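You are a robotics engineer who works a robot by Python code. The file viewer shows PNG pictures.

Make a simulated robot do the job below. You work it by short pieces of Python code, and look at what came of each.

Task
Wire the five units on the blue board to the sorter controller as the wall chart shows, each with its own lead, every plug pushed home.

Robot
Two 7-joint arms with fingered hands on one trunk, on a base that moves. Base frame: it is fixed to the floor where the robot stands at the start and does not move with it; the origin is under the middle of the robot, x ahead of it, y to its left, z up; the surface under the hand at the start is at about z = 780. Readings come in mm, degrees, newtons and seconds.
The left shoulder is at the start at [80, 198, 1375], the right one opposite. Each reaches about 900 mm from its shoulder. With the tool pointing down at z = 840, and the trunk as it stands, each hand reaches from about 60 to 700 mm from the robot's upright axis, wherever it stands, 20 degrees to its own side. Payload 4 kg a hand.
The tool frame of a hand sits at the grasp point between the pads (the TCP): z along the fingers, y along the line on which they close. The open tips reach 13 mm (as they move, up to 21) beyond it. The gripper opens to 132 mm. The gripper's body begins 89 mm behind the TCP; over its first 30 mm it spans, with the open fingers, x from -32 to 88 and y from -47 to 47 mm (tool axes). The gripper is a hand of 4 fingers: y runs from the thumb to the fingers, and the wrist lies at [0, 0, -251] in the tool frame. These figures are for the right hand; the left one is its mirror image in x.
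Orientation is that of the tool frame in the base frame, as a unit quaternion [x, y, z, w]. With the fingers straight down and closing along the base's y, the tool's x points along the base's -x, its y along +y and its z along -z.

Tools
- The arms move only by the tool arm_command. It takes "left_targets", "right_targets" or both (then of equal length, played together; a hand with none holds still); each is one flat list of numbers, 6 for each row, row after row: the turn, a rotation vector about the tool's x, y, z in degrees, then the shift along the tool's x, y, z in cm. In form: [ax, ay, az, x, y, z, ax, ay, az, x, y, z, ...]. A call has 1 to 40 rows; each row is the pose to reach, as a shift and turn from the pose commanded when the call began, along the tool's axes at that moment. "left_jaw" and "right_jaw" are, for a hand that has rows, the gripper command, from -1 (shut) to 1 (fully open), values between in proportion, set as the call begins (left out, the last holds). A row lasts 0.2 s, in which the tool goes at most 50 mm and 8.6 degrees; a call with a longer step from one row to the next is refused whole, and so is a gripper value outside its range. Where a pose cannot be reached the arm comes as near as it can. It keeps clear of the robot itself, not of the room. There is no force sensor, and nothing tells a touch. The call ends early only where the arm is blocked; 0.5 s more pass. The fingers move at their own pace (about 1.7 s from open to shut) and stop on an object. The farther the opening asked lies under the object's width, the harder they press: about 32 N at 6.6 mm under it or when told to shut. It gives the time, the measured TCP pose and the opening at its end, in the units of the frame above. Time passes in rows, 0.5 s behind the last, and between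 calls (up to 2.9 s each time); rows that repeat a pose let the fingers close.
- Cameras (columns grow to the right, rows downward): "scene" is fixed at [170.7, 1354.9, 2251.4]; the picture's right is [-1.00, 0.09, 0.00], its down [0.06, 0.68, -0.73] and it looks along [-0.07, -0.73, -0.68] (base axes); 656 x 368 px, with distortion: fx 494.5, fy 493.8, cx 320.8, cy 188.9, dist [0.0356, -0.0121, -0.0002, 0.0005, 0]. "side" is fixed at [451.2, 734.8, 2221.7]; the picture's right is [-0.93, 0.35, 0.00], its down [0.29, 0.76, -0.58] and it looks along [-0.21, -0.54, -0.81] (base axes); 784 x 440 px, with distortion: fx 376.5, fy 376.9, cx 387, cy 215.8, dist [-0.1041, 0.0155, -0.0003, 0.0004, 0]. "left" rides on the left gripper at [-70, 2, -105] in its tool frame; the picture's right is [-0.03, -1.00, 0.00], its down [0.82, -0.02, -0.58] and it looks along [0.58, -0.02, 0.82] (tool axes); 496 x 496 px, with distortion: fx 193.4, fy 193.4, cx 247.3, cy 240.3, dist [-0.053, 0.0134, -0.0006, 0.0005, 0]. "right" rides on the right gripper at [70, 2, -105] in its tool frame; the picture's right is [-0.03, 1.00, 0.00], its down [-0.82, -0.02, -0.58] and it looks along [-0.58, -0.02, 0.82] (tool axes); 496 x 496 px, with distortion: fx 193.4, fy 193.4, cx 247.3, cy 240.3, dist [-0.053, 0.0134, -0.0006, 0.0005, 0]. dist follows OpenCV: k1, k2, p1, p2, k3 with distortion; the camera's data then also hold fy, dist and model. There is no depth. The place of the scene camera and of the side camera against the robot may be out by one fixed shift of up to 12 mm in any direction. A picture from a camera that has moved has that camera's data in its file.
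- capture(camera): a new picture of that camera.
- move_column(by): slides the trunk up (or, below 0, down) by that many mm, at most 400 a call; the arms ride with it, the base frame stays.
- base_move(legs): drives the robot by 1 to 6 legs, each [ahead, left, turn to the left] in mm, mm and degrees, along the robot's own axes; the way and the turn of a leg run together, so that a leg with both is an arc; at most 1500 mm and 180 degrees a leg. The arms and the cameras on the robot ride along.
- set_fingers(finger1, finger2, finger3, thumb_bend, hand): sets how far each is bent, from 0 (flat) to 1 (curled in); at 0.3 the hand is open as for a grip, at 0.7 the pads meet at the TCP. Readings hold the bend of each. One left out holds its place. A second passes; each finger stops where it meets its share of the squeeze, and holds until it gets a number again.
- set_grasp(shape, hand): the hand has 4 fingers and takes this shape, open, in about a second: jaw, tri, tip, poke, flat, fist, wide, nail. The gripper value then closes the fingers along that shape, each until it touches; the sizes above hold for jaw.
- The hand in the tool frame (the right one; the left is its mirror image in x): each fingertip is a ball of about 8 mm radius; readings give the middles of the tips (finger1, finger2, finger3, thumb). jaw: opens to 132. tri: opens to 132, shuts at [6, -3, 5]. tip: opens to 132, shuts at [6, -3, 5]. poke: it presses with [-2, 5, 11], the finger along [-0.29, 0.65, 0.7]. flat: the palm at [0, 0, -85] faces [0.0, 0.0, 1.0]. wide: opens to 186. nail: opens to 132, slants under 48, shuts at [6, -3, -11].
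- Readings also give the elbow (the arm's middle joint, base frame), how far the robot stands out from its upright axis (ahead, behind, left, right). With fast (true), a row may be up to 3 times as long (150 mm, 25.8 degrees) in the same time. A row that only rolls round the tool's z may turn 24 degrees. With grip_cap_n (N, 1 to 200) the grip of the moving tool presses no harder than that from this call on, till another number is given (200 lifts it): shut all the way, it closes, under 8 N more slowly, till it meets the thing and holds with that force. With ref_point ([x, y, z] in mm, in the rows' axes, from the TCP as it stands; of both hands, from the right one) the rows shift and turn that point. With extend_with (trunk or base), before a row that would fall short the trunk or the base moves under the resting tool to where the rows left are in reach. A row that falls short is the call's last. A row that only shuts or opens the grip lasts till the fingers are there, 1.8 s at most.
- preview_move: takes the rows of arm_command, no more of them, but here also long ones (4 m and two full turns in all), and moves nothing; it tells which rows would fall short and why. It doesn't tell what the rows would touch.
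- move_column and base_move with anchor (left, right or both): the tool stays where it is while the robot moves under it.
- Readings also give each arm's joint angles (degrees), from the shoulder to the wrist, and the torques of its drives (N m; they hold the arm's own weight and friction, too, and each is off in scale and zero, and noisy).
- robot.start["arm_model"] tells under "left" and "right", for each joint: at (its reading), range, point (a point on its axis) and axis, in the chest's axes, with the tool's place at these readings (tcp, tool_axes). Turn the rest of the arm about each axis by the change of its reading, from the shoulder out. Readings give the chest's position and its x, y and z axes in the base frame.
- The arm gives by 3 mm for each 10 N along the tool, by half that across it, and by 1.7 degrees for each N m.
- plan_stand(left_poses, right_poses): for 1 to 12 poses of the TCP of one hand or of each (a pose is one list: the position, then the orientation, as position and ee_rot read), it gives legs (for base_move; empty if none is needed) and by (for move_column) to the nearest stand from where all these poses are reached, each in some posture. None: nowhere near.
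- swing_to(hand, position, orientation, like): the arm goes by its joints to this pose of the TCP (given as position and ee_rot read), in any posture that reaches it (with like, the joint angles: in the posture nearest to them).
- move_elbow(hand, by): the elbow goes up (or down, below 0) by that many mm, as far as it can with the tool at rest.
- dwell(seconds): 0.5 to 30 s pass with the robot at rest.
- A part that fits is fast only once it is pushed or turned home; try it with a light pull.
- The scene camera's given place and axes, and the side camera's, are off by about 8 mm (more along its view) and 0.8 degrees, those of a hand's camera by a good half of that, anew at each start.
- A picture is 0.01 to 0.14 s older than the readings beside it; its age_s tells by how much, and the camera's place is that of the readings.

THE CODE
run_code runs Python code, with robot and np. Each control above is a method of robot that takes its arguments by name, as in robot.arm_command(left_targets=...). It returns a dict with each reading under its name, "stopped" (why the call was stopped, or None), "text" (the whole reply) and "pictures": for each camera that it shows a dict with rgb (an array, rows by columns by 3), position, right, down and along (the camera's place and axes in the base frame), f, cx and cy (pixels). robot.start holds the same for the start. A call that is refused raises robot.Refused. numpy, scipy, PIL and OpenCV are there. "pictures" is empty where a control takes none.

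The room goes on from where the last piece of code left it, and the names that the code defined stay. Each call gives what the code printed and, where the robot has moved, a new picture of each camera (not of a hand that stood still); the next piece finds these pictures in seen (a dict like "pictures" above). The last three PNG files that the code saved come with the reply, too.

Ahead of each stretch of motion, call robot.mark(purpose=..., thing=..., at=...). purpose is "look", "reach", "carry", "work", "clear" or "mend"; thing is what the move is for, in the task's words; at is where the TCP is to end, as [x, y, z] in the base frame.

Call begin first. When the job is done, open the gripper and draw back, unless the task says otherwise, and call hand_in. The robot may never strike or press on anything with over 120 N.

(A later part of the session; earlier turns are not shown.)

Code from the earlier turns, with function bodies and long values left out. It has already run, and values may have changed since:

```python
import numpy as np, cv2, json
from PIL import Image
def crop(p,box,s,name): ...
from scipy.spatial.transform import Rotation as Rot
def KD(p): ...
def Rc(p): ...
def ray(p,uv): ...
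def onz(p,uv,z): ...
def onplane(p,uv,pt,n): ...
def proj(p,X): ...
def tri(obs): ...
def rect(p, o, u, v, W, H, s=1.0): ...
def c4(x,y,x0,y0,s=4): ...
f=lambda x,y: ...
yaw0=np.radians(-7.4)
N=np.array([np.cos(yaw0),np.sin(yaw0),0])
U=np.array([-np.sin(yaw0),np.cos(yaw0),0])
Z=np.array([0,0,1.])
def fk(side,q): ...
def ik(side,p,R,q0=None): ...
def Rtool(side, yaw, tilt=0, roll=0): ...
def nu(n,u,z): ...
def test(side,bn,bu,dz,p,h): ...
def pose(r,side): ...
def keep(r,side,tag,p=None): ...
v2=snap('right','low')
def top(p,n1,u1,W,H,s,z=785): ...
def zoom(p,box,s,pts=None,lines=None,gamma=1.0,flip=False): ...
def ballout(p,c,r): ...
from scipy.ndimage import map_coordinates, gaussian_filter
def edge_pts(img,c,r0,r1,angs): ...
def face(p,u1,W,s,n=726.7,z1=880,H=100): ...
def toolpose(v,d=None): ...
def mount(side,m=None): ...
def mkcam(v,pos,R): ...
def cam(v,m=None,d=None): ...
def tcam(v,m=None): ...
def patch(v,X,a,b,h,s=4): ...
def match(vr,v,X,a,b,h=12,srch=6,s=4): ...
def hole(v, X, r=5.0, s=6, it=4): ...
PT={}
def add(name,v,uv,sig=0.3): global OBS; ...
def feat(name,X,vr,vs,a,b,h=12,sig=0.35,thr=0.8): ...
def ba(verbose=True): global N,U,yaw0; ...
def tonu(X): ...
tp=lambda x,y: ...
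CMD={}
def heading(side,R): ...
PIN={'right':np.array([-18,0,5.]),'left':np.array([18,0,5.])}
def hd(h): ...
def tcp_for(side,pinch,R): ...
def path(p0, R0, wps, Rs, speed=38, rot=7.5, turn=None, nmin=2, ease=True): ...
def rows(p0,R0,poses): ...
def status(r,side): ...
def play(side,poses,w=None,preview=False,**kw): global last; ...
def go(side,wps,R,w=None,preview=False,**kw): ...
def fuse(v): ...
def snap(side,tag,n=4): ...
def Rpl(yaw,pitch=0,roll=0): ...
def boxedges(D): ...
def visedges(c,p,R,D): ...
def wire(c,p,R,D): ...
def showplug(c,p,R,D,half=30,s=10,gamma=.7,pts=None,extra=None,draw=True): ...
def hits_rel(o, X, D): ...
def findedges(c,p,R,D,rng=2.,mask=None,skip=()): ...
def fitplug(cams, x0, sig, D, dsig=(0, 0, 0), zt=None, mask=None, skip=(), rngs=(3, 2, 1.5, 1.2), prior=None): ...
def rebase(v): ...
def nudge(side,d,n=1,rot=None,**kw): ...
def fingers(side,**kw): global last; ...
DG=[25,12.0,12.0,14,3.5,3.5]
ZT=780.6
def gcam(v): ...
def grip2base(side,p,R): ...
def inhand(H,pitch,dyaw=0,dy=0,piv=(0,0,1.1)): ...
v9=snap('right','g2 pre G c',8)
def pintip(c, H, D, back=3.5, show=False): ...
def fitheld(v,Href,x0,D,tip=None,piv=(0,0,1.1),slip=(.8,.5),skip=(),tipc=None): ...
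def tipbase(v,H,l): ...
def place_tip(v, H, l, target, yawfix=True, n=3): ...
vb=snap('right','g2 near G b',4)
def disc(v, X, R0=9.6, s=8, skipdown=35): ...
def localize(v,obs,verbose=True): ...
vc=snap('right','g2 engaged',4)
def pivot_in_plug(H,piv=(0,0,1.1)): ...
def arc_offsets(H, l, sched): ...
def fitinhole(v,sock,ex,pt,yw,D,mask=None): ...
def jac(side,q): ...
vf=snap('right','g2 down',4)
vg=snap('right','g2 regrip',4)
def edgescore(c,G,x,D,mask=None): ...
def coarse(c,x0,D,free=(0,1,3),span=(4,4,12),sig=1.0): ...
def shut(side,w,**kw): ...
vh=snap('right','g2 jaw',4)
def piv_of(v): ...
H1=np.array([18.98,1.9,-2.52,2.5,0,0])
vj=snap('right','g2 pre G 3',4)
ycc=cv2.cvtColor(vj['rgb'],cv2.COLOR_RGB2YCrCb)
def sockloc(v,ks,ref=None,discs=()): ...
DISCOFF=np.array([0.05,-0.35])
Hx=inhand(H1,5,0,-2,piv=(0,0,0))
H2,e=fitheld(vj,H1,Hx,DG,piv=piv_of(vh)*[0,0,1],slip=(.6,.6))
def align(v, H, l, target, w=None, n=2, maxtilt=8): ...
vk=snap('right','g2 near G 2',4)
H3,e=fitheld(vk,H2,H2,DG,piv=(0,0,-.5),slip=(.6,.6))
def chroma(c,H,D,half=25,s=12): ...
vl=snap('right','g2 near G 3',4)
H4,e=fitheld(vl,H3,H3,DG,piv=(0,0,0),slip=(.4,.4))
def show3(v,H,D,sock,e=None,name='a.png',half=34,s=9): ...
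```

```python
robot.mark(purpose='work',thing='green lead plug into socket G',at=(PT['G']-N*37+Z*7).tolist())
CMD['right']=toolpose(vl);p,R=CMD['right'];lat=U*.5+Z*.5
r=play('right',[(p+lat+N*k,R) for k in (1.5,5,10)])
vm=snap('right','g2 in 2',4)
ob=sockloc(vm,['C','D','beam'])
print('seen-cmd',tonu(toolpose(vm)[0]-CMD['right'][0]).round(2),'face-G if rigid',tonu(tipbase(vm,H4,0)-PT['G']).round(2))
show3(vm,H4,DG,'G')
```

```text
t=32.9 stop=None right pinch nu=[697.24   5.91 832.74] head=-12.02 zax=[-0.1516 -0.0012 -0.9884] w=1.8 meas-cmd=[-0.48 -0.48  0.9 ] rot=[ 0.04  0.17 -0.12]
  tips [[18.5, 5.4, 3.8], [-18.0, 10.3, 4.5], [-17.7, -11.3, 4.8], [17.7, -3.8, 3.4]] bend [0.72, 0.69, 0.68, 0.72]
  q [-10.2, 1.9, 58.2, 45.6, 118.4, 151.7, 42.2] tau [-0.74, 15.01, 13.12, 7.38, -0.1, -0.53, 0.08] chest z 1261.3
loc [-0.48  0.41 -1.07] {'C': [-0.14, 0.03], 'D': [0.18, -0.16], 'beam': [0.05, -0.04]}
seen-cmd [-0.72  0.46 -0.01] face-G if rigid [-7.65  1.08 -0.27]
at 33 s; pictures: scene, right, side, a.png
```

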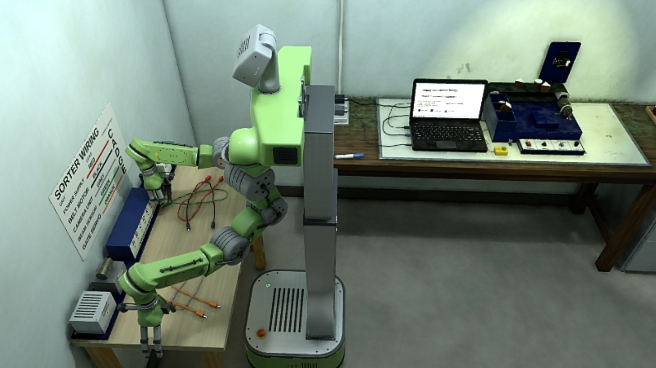

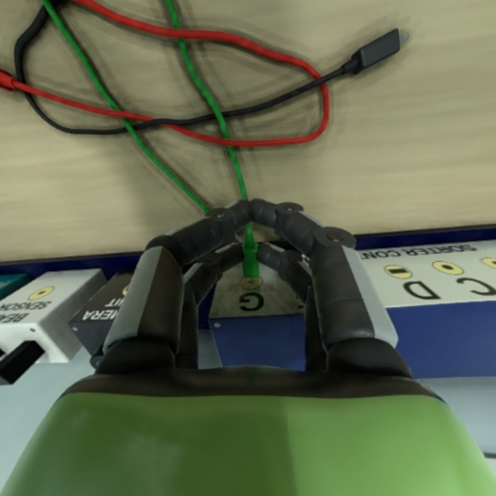

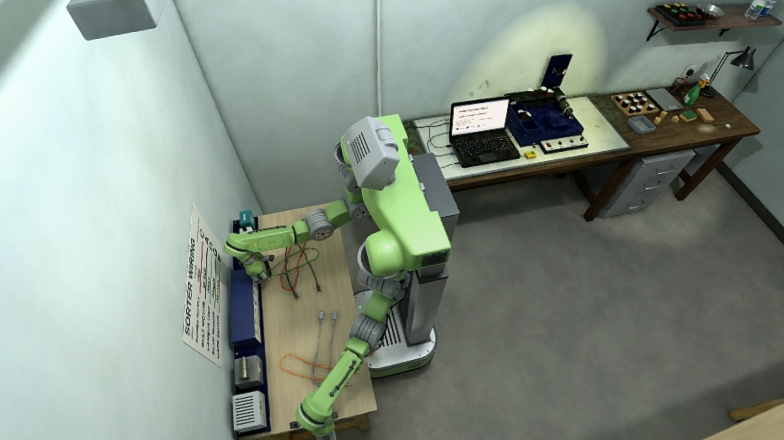

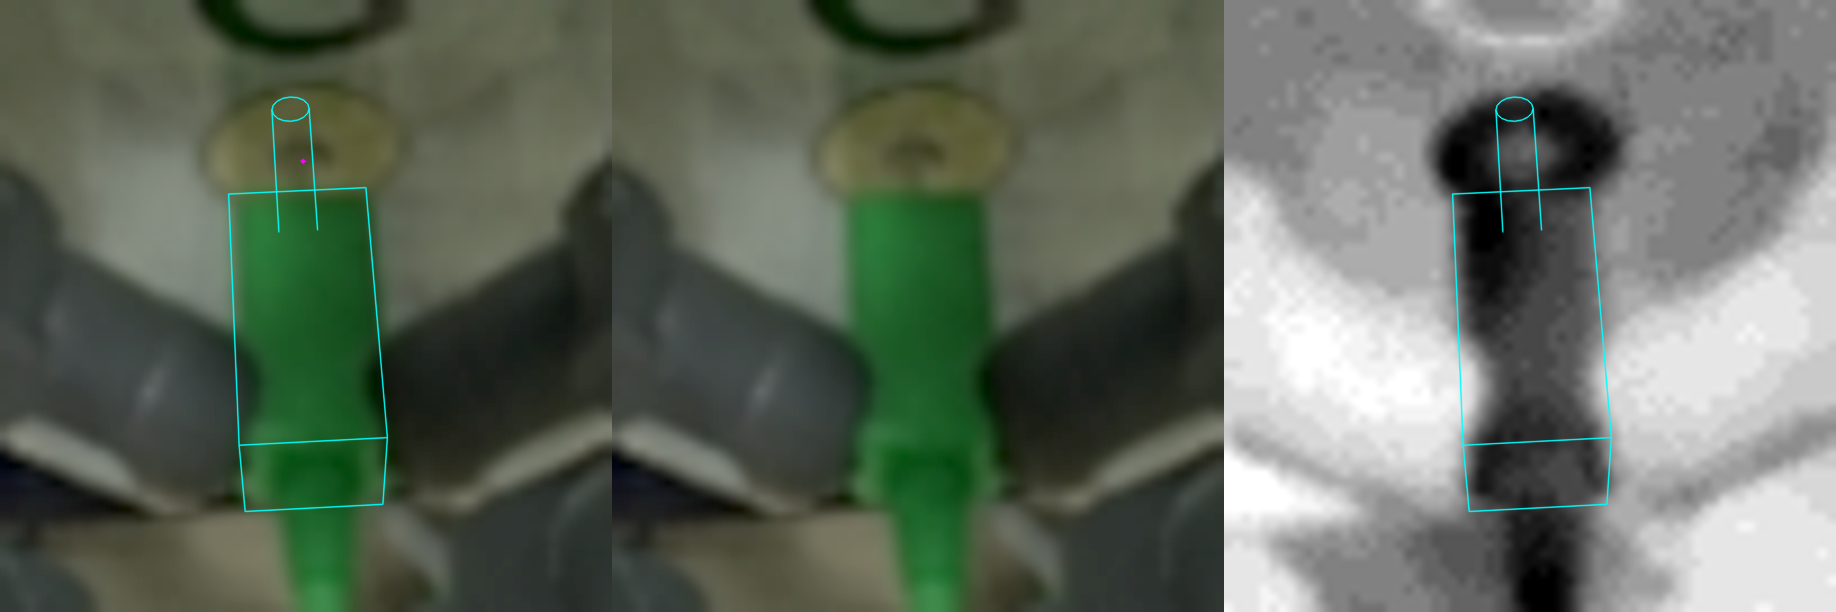

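```python
p,R=CMD['right'];lat=-U*.6
r=play('right',[(p+lat+N*k,R) for k in (4,8,10)])
vn=snap('right','g2 home',4)
ob=sockloc(vn,['C','D','beam'])
print('seen-cmd',tonu(toolpose(vn)[0]-CMD['right'][0]).round(2),'face-G if rigid',tonu(tipbase(vn,H4,0)-PT['G']).round(2))
H5,e=fitheld(vn,H4,H4,DG,piv=(0,0,0),slip=(2,.4));print('face-G',tonu(tipbase(vn,H5,0)-PT['G']).round(2))
show3(vn,H4,DG,'G',e)
```

```text
t=33.9 stop=None right pinch nu=[705.34   6.35 831.5 ] head=-12.01 zax=[-1.536e-01  7.000e-04 -9.881e-01] w=1.7 meas-cmd=[-2.36  0.55 -0.3 ] rot=[ 0.15  0.28 -0.13]
  tips [[18.5, 5.4, 3.8], [-18.0, 10.3, 4.5], [-17.8, -11.9, 5.1], [17.7, -3.8, 3.4]] bend [0.72, 0.69, 0.68, 0.72]
  q [-9.9, 4.7, 56.0, 44.4, 119.2, 150.9, 42.6] tau [-0.34, 17.95, 15.09, 9.06, -0.5, -1.81, -0.01] chest z 1261.1
loc [-1.18  0.09 -0.73] {'C': [-0.17, -0.09], 'D': [0.19, -0.21], 'beam': [-0.01, 0.11]}
seen-cmd [-3.17  0.96 -0.38] face-G if rigid [-0.11  0.94 -0.72]
held [18.84 -0.27  1.11  1.61 10.44 -0.91] pivot in plug [-18.71   0.77   2.33] was [-19.53   0.38   2.39] sd [0.42 0.27 0.58 1.28 1.8  1.8 ]
face-G [-0.91  0.43 -0.21]
at 34 s; pictures: scene, right, side, a.png
```

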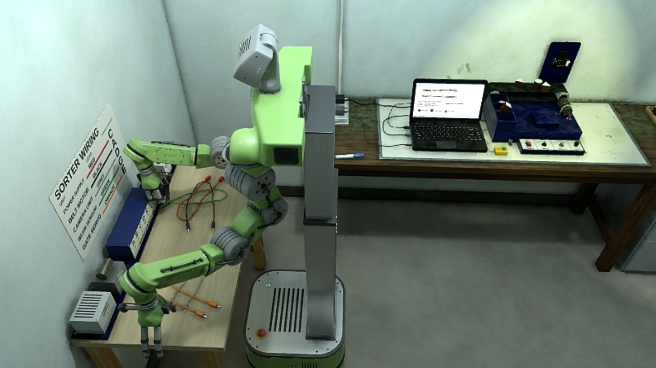

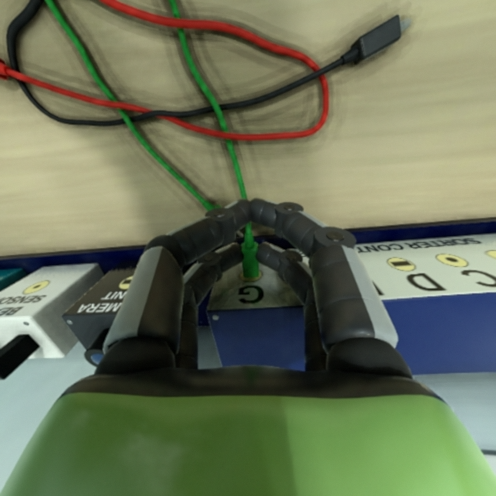

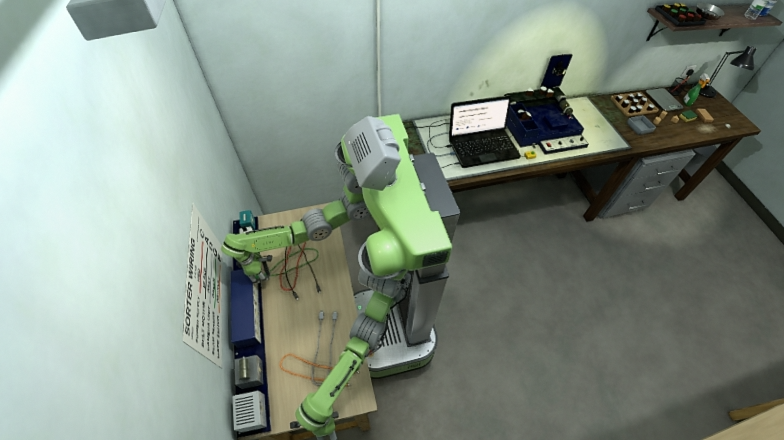

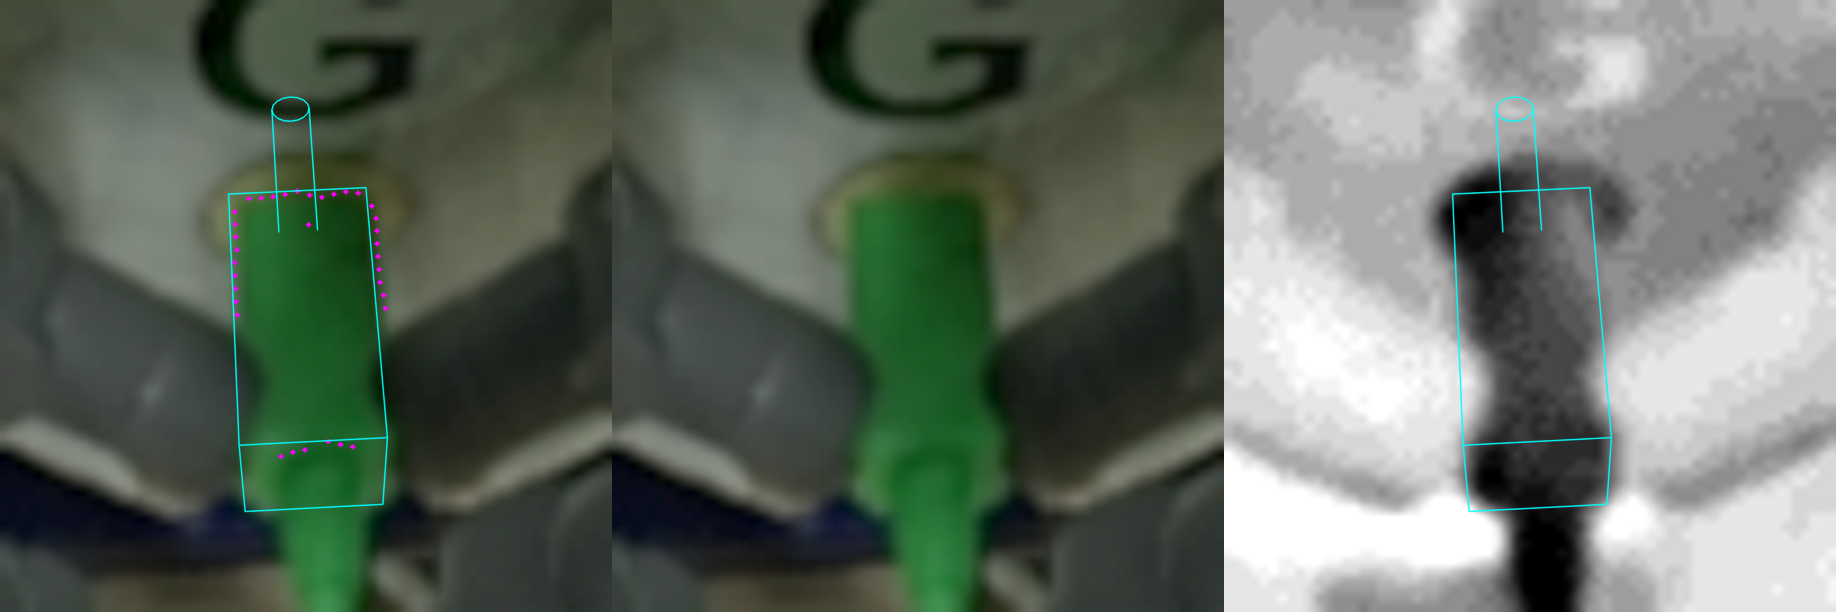

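```python
r=nudge('right',N*3,2)
vo=snap('right','g2 home b',4)
ob=sockloc(vo,['C','D','beam'])
print('seen-cmd',tonu(toolpose(vo)[0]-CMD['right'][0]).round(2),'face-G if rigid',tonu(tipbase(vo,H4,0)-PT['G']).round(2))
H6,e=fitheld(vo,H5,H5,DG,piv=(0,0,0),slip=(2,.4));print('face-G',tonu(tipbase(vo,H6,0)-PT['G']).round(2))
def facezoom(v,sock,h=22,s=14,gamma=.6):
    im=patch(v,PT[sock],-U,-Z,h,s);return (255*(im/255.)**gamma).astype(np.uint8)
Image.fromarray(np.hstack([facezoom(v,'G') for v in (vm,vn,vo)])).save('a.png')
```

```text
t=34.4 stop=None right pinch nu=[705.54   6.38 831.9 ] head=-12.01 zax=[-1.536e-01  7.000e-04 -9.881e-01] w=1.7 meas-cmd=[-5.16  0.58  0.1 ] rot=[ 0.15  0.28 -0.13]
  tips [[18.5, 5.4, 3.8], [-18.0, 10.3, 4.5], [-17.8, -11.9, 5.1], [17.7, -3.8, 3.4]] bend [0.72, 0.69, 0.68, 0.72]
  q [-9.9, 5.2, 55.5, 44.3, 119.3, 150.7, 42.8] tau [-0.43, 19.99, 15.26, 9.41, -0.37, -2.14, 0.1] chest z 1260.8
loc [-0.78  0.04 -0.9 ] {'C': [-0.09, -0.01], 'D': [0.08, -0.24], 'beam': [0.02, 0.06]}
seen-cmd [-5.52  0.94 -0.19] face-G if rigid [ 0.53  0.91 -0.53]
held [18.68 -0.3   0.83  0.9   9.49 -0.53] pivot in plug [-18.55   0.58   2.26] was [-18.71   0.77   2.33] sd [0.38 0.27 0.49 1.29 1.43 1.83]
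face-G [-0.46  0.37 -0.27]
at 35 s; pictures: scene, side, a.png
```

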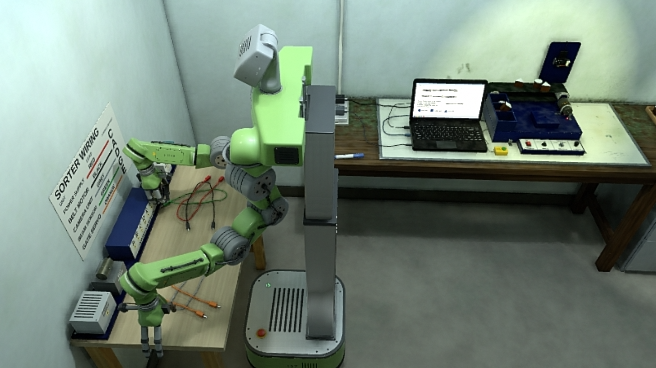

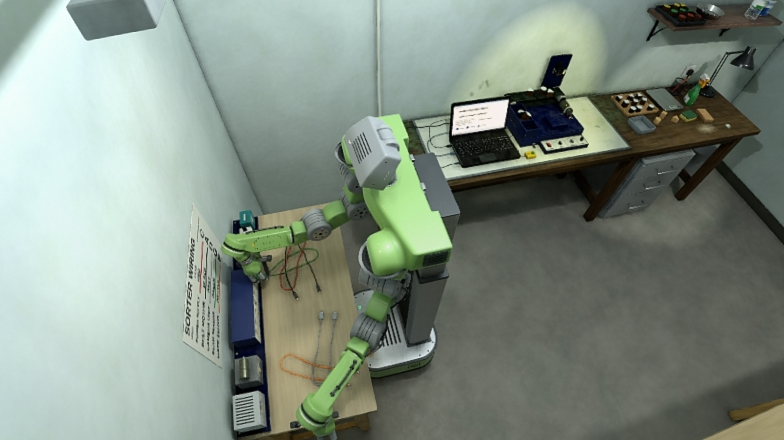

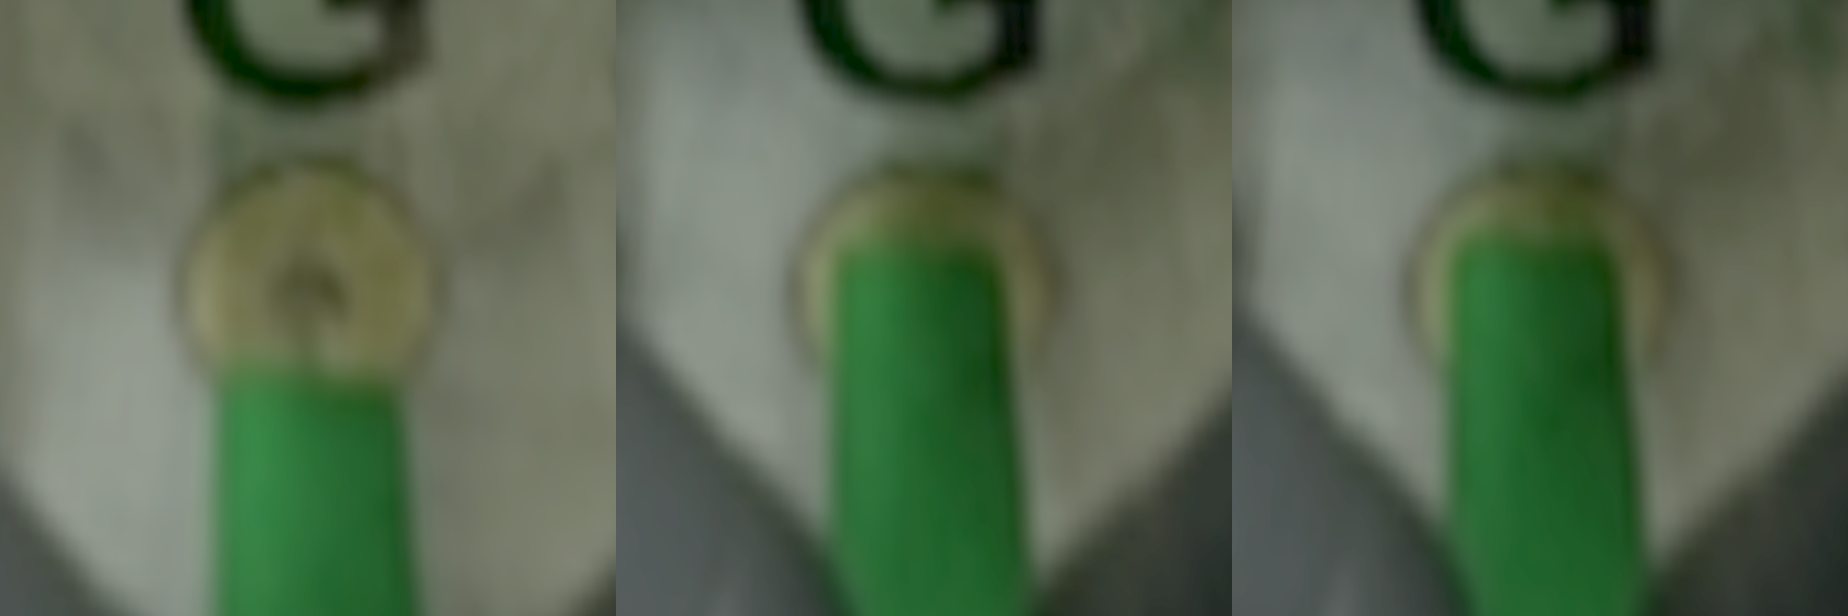

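```python
def topedge(v,sock,ch=None):
    # height of the plug's front top edge over the disc's top rim, on the panel plane
    s=10;A=patch(v,PT[sock],-U,-Z,14,s).astype(float)[:,int(11.5*s):int(16.5*s)].mean(1)
    z=14-np.arange(len(A))/s;g=np.linalg.norm(np.gradient(gaussian_filter(A,(3,0)),axis=0),axis=1)
    m=(z<7.5)&(z>-9);return z[m][g[m].argmax()]
r=nudge('right',N*4,2)
vp=snap('right','g2 home c',4);ob=sockloc(vp,['C','D','beam'])
print('seen-cmd',tonu(toolpose(vp)[0]-CMD['right'][0]).round(2),'face-G if rigid',tonu(tipbase(vp,H4,0)-PT['G']).round(2))
r=nudge('right',-N*10,3)
vq=snap('right','g2 pull',4);ob=sockloc(vq,['C','D','beam'])
print('seen-cmd',tonu(toolpose(vq)[0]-CMD['right'][0]).round(2),'face-G if rigid',tonu(tipbase(vq,H4,0)-PT['G']).round(2))
print([round(topedge(v,'G'),2) for v in (vm,vn,vo,vp,vq)])
Image.fromarray(np.hstack([facezoom(v,'G') for v in (vo,vp,vq)])).save('a.png')
```

```text
t=35.1 stop=None right pinch nu=[705.83   6.79 832.8 ] head=-12.15 zax=[-1.596e-01  7.000e-04 -9.872e-01] w=1.7 meas-cmd=[-8.82  1.03  1.1 ] rot=[ 0.13  0.63 -0.25]
  tips [[18.5, 5.4, 3.8], [-18.0, 10.3, 4.5], [-17.8, -11.9, 5.1], [17.7, -3.8, 3.4]] bend [0.72, 0.69, 0.68, 0.72]
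  q [-9.9, 6.0, 54.9, 43.8, 119.5, 150.6, 42.9] tau [0.01, 22.23, 16.55, 10.45, -0.5, -3.12, 0.06] chest z 1261.5
loc [-0.4   0.07 -0.87] {'C': [-0.05, -0.02], 'D': [0.02, -0.28], 'beam': [0.05, 0.17]}
seen-cmd [-8.97  0.98  0.03] face-G if rigid [ 1.03  0.92 -0.51]
t=36.2 stop=None right pinch nu=[704.62   6.19 833.31] head=-11.80 zax=[-0.1476 -0.0034 -0.989 ] w=1.7 meas-cmd=[-0.14  0.34  1.4 ] rot=[-0.05 -0.06  0.12]
  tips [[18.5, 5.4, 3.8], [-18.0, 10.3, 4.5], [-17.8, -11.9, 5.1], [17.7, -3.8, 3.4]] bend [0.72, 0.69, 0.68, 0.72]
  q [-10.0, 3.5, 57.4, 44.4, 119.6, 150.3, 43.0] tau [-1.01, 13.68, 12.86, 7.28, -0.15, -0.35, 0.07] chest z 1262.8
loc [ 0.02  0.35 -1.58] {'C': [-0.15, 0.07], 'D': [0.14, -0.13], 'beam': [0.1, -0.02]}
seen-cmd [-0.13  0.75  0.08] face-G if rigid [-0.01  0.8  -0.04]
[np.float64(-4.6), np.float64(4.5), np.float64(4.7), np.float64(5.4), np.float64(5.4)]
at 36 s; pictures: scene, side, a.png
```

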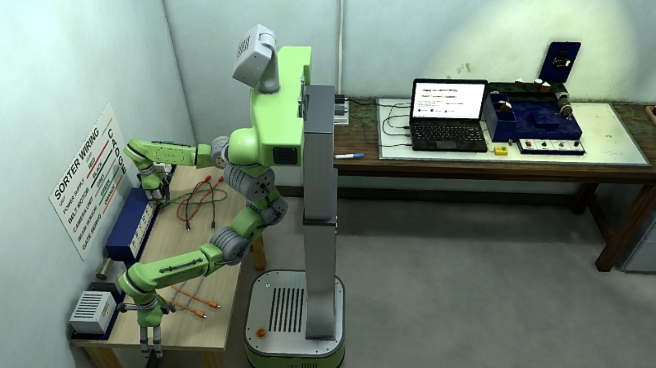

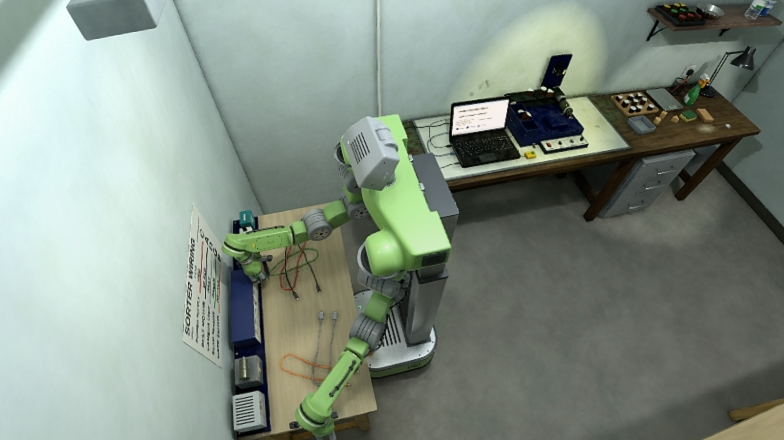

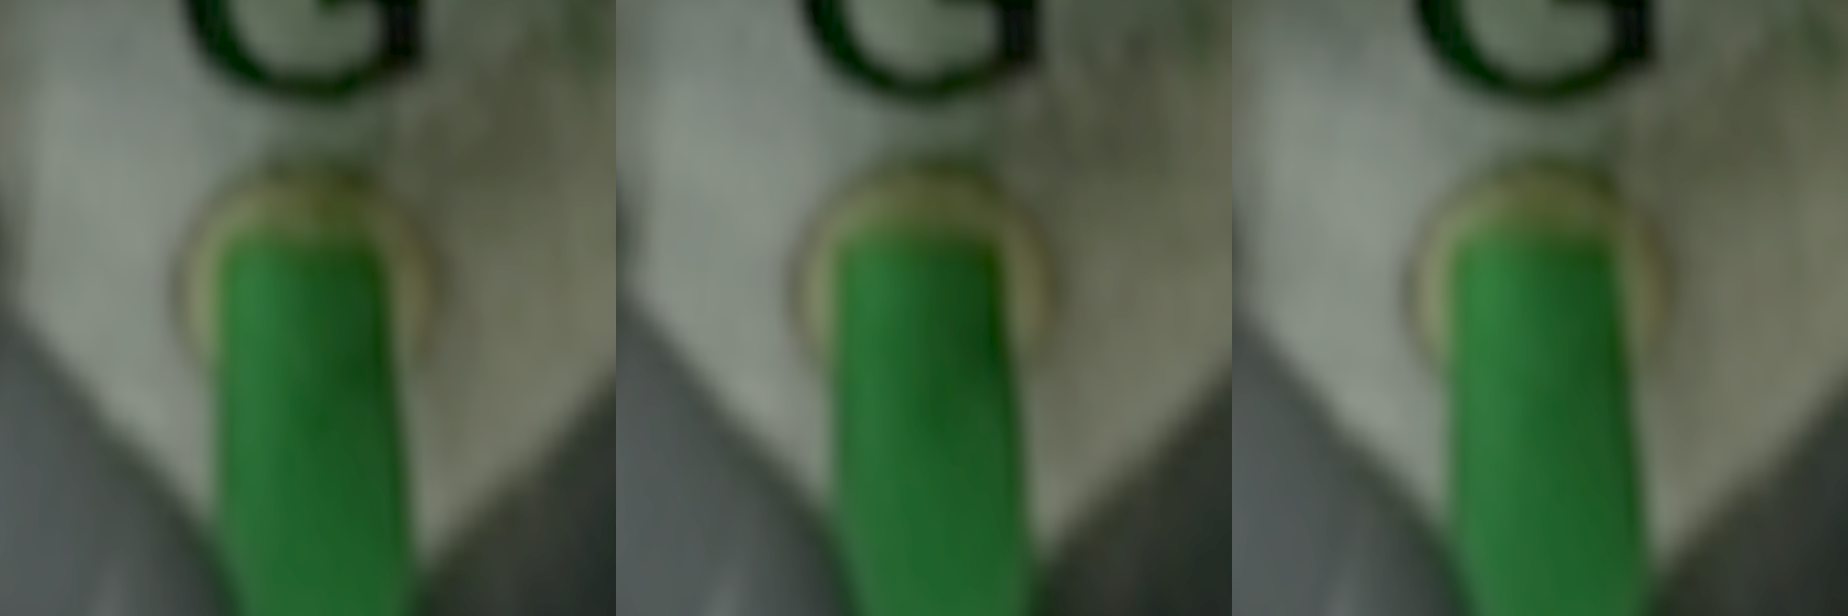

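```python
r=nudge('right',-N*3,1)
vr=snap('right','g2 pull b',4);ob=sockloc(vr,['C','D','beam'])
print('seen-cmd',tonu(toolpose(vr)[0]-CMD['right'][0]).round(2),'face-G if rigid',tonu(tipbase(vr,H4,0)-PT['G']).round(2))
print([round(topedge(v,'G'),2) for v in (vq,vr)])
Image.fromarray(np.hstack([facezoom(v,'G') for v in (vq,vr)])).save('a.png')
```

```text
t=36.7 stop=None right pinch nu=[704.12   6.11 833.21] head=-11.81 zax=[-0.1475 -0.0054 -0.989 ] w=1.7 meas-cmd=[2.36 0.27 1.3 ] rot=[-0.16 -0.07  0.12]
  tips [[18.5, 5.4, 3.8], [-18.0, 10.3, 4.5], [-17.8, -11.9, 5.1], [17.7, -3.8, 3.4]] bend [0.72, 0.69, 0.68, 0.72]
  q [-10.1, 2.8, 58.0, 44.8, 119.4, 150.4, 42.9] tau [-1.64, 10.59, 11.08, 6.02, 0.08, 0.74, 0.08] chest z 1261.1
loc [ 0.16  0.13 -1.37] {'C': [-0.16, 0.04], 'D': [0.11, -0.09], 'beam': [0.09, 0.01]}
seen-cmd [2.36 0.83 0.03] face-G if rigid [-0.51  0.88 -0.05]
[np.float64(5.4), np.float64(4.8)]
at 37 s; pictures: scene, side, a.png
```

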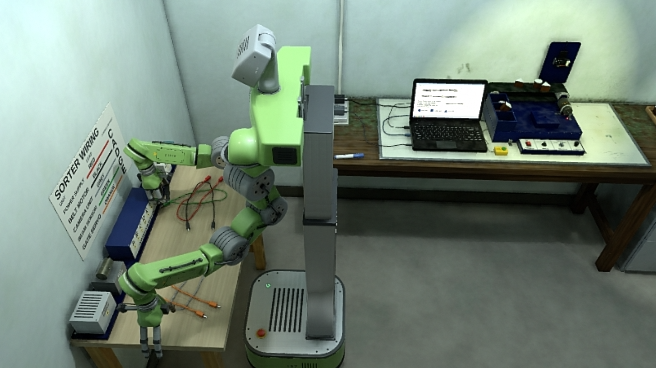

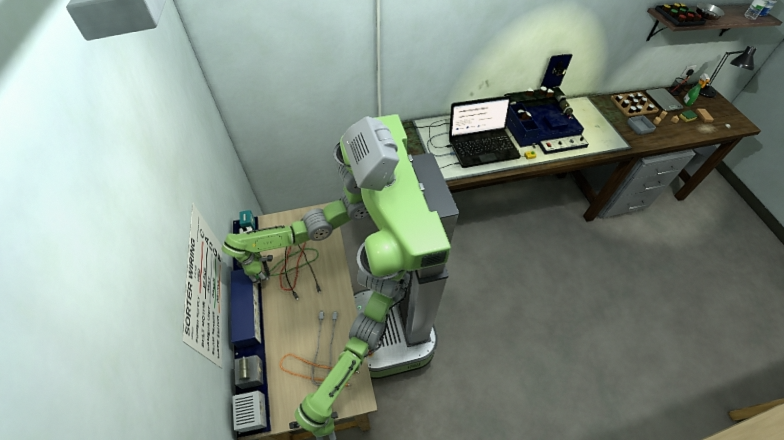

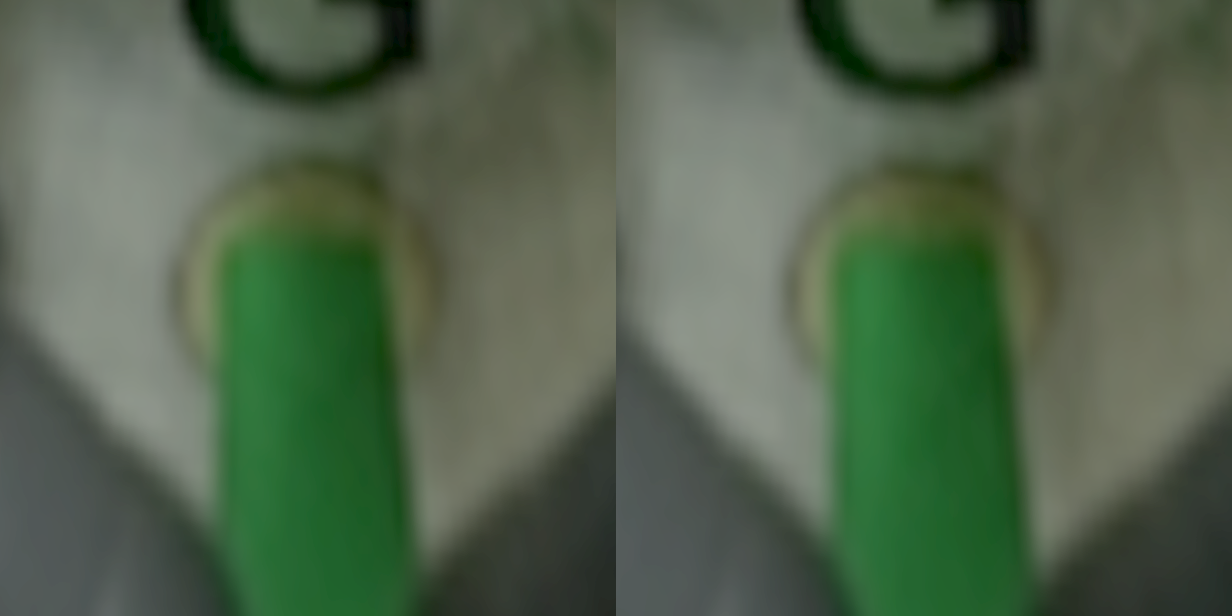

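```python
ZP=ZT+6
ims=[top(cam(v),725,70,170,130,4,z=ZP+3) for v in (v9,vc,vf,vg,vj,vr)]
Image.fromarray(np.vstack([np.hstack(ims[:3]),np.hstack(ims[3:])])).save('a.png')
```

```text
at 37 s; pictures: none, as the robot has not moved
```

View /workdir/runs/start0/a.png

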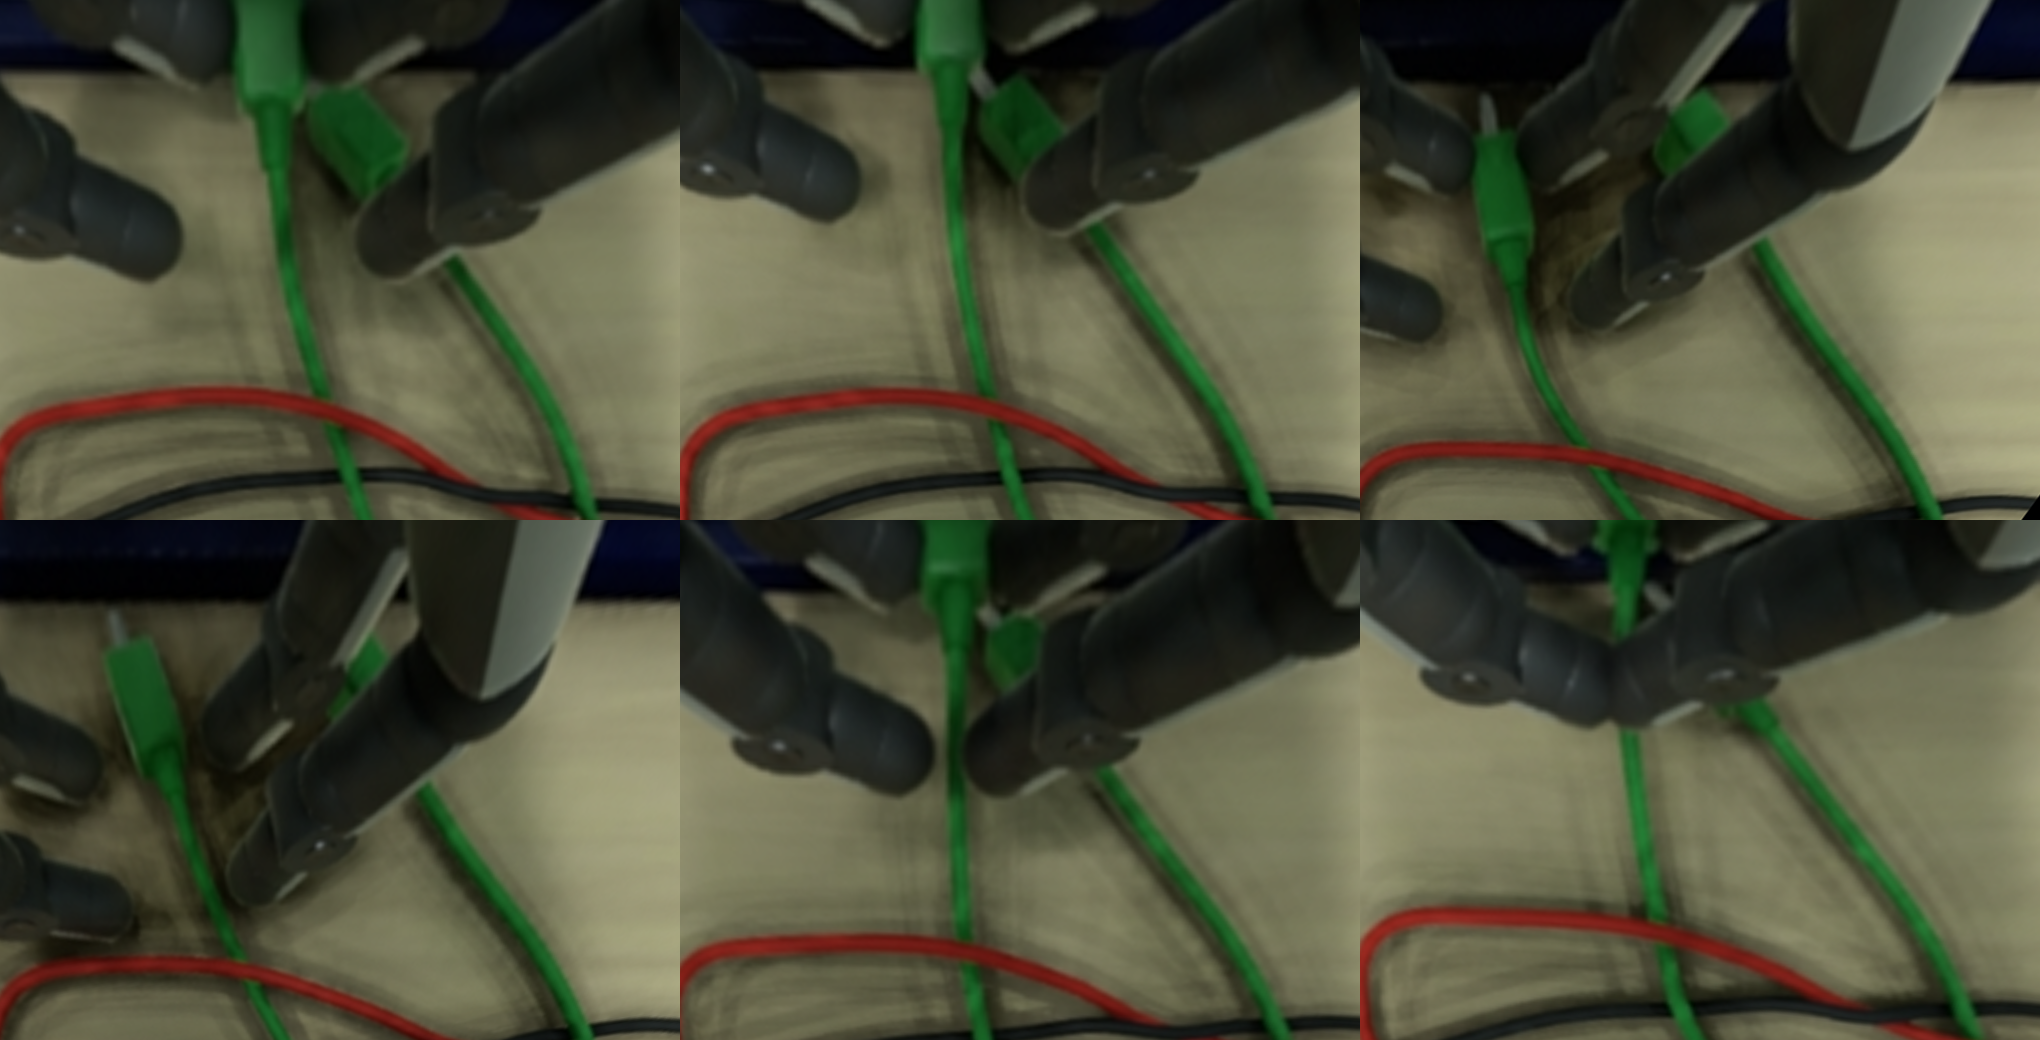

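```python
c=gcam(vg)
# rectify on the planes of the rear and front finger pairs (grip frame)
Image.fromarray(np.hstack([rect(c,[xx,80,100],[0,-1,0],[0,0,-1],160,115,5) for xx in (-36-8,-8)])).save('a.png')
x0=np.r_[nu(698,-11,ZP),29,0,0]
x=coarse(cam(v9),x0,DG,span=(4,4,10))
xg1,_,sd_,e=fitplug([cam(v9),cam(vc),cam(vb)],x,[5,5,.3,5,.5,.5],DG,rngs=(1.5,1.2));print(tonu(xg1[:3]).round(1),xg1[3:].round(1))
Image.fromarray(np.hstack([showplug(cam(v),xg1[:3],Rpl(*xg1[3:]),DG,25,9,pts=None) for v in (v9,vc,vj,vr)])).save('b.png')
Image.fromarray(face(cam(v2),60,400,4,n=725,z1=910,H=140)).save('c.png')
```

```text
[700.5 -10.5 786.6] [32.9 -0.   0. ]
at 37 s; pictures: a.png, b.png, c.png
```

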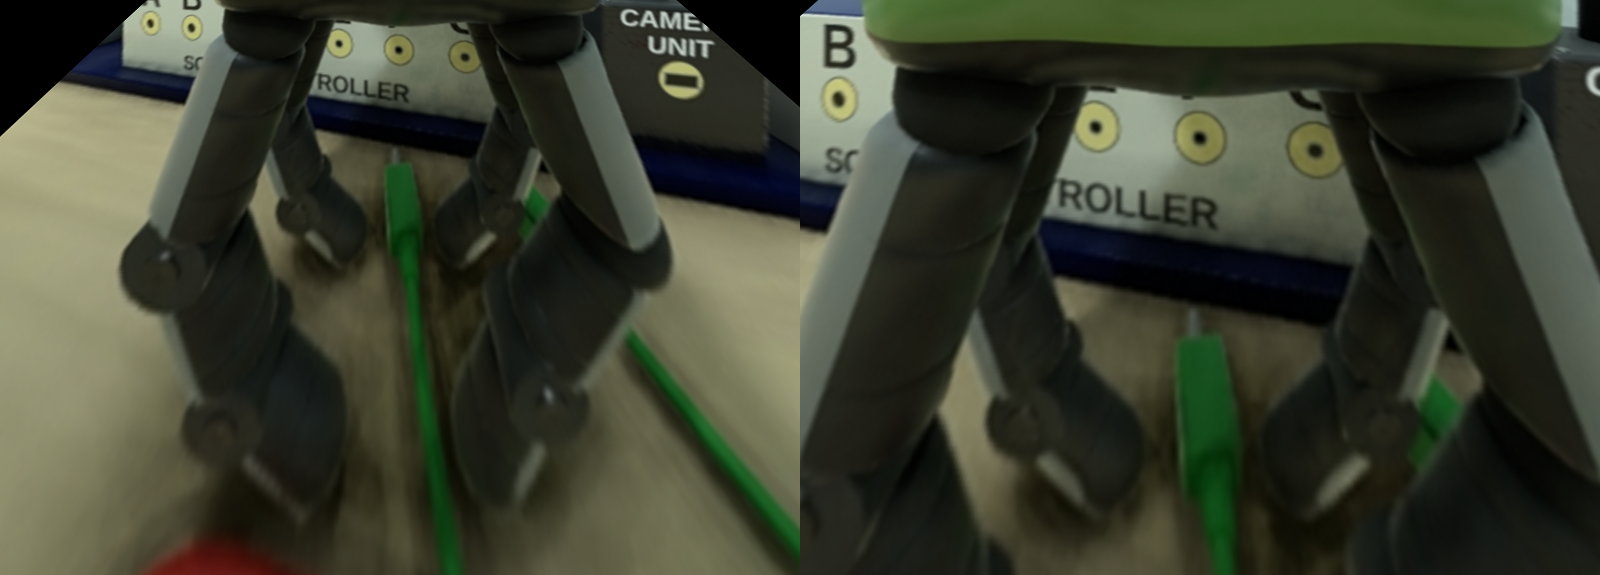

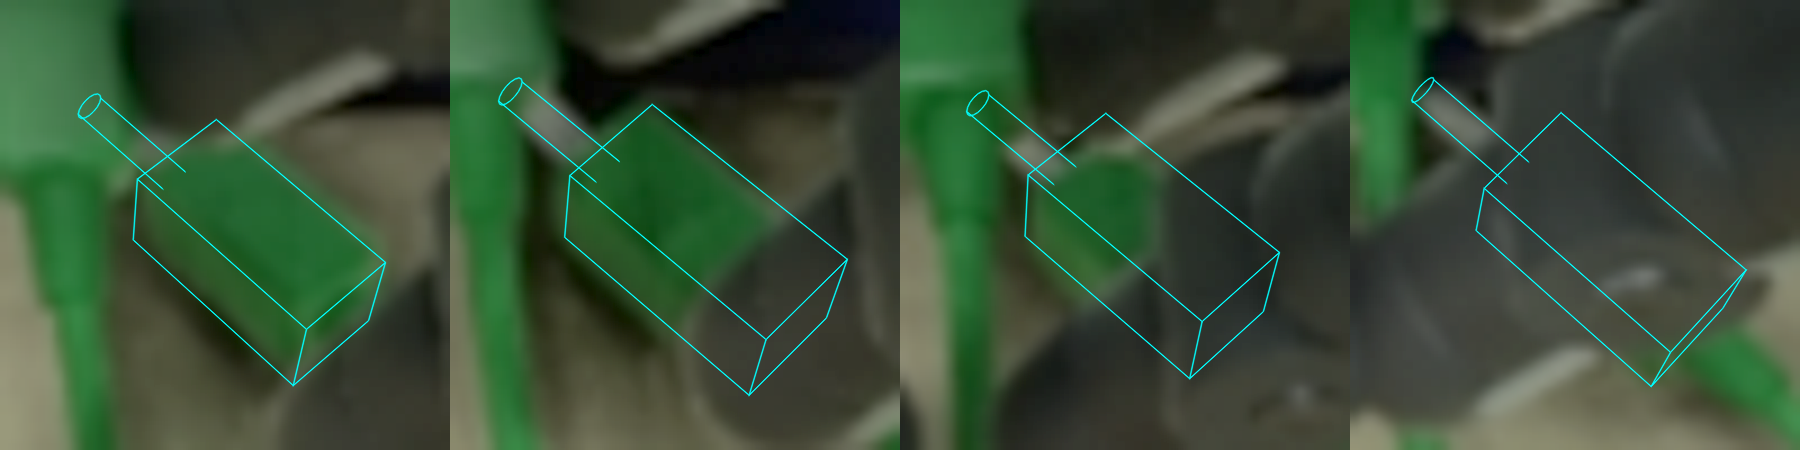

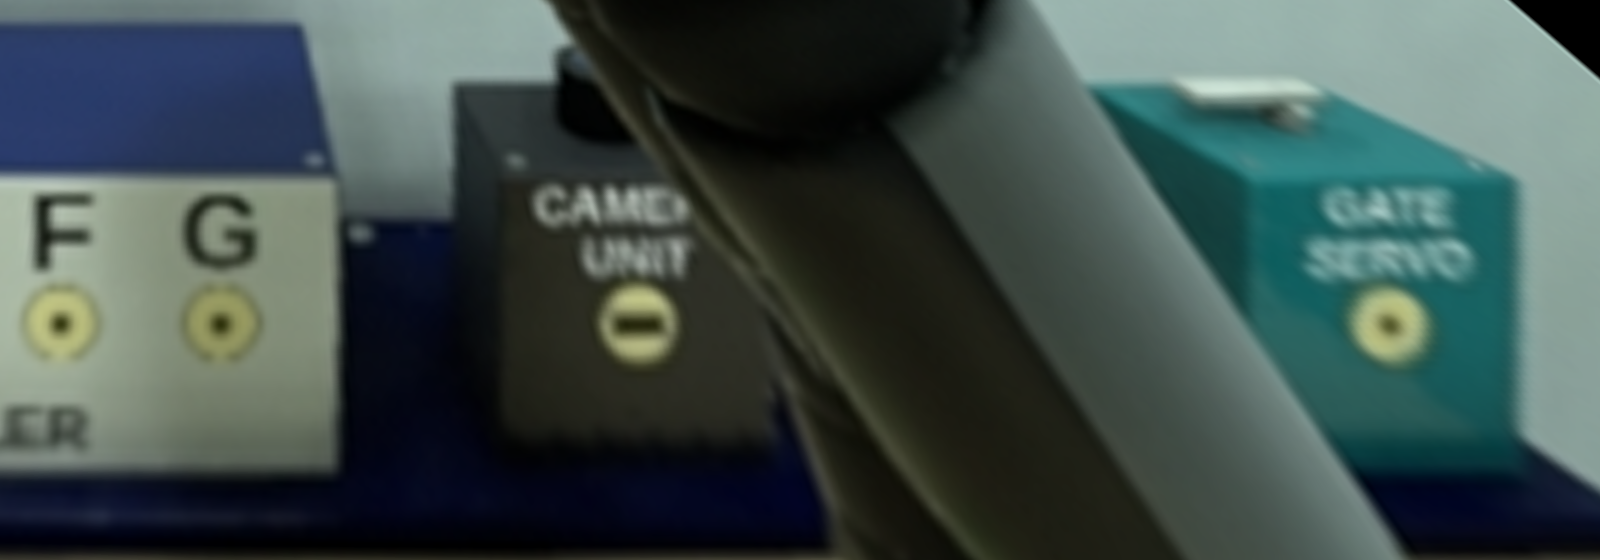

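```python
robot.mark(purpose='clear',thing='green lead plug in socket G',at=(CMD['right'][0]+Z*25).tolist())
r=nudge('right',N*3.5,1)
r=shut('right',25)
vs_=snap('right','g2 released',4);ob=sockloc(vs_,['C','D','beam']);print('edge',topedge(vs_,'G'))
H=np.degrees(yaw0);R=Rtool('right',H+31);ax=hd(xg1[3]);gp=xg1[:3]-ax*19.5
robot.mark(purpose='reach',thing='green lead second plug',at=tcp_for('right',np.r_[gp[:2],789.3],R).tolist())
p,R0=CMD['right'];p0=p+R0@PIN['right']
q=gp-ax*24;q[2]=799
wps=[p0+Z*30-N*4,nu(668,-25,862),nu(660,-48,845),q]
# straight up first, turning only once the tips are over the cord
a=path(p,R0,[p+Z*22-N*3],R0,speed=14,ease=False)
b=path(a[-1][0],R0,[tcp_for('right',w_,R) for w_ in wps[1:]],R,speed=20)
r=play('right',a+b)
vt=snap('right','behind g1',4)
x=coarse(cam(vt),xg1,DG,span=(4,4,10))
xg1,_,sd_,e=fitplug([cam(vt)],x,[5,5,.3,5,.5,.5],DG,rngs=(1.5,1.2));print(tonu(xg1[:3]).round(1),xg1[3:].round(1))
Image.fromarray(np.hstack([showplug(cam(vt),xg1[:3],Rpl(*xg1[3:]),DG,70,6,pts=e[0]),zoom(vs_,(180,190,320,330),6,gamma=.7,flip=True)])).save('a.png')
```

```text
t=37.4 stop=None right pinch nu=[704.47   6.38 833.17] head=-11.79 zax=[-0.1496 -0.0014 -0.9887] w=1.7 meas-cmd=[-0.77  0.52  1.3 ] rot=[0.06 0.05 0.11]
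  tips [[18.5, 5.4, 3.8], [-18.0, 10.3, 4.5], [-17.8, -11.9, 5.1], [17.7, -3.8, 3.4]] bend [0.72, 0.69, 0.68, 0.72]
  q [-10.0, 3.5, 57.3, 44.5, 119.6, 150.3, 43.1] tau [-0.77, 14.13, 11.98, 6.57, 0.11, -0.07, 0.06] chest z 1260.8
t=38.5 stop=None right pinch nu=[704.95   6.55 831.67] head=-11.79 zax=[-0.1496 -0.0014 -0.9887] w=25.6 meas-cmd=[-0.29  0.69 -0.2 ] rot=[0.06 0.05 0.11]
  tips [[17.4, 20.2, 5.6], [-18.3, 21.7, 5.6], [-17.7, -20.7, 3.9], [17.9, -20.9, 5.7]] bend [0.63, 0.62, 0.62, 0.62]
  q [-10.0, 3.7, 57.2, 44.5, 119.6, 150.2, 43.1] tau [-0.9, 13.54, 12.27, 6.83, -0.09, -0.08, 0.1] chest z 1259.6
loc [-0.61  0.06 -0.29] {'C': [-0.13, 0.05], 'D': [0.16, -0.2], 'beam': [-0.03, 0.03]}
edge 5.1
t=41.0 stop=None right pinch nu=[668.47 -38.67 798.06] head=22.96 zax=[ 4.4e-03 -6.0e-04 -1.0e+00] w=25.3 meas-cmd=[ 0.87  0.37 -1.  ] rot=[-0.03 -0.25 -0.09]
  tips [[17.4, 20.2, 5.6], [-18.3, 21.7, 5.6], [-17.7, -20.7, 3.9], [17.9, -20.9, 5.7]] bend [0.63, 0.62, 0.62, 0.62]
  q [-4.1, -18.0, 64.2, 59.0, 131.3, 132.6, 15.2] tau [-1.31, 8.76, 11.78, 7.2, -0.04, -0.21, 0.14] chest z 1259.6
[700.7 -11.5 786.5] [30.5 -0.3 -0.2]
at 41 s; pictures: scene, right, side, a.png
```

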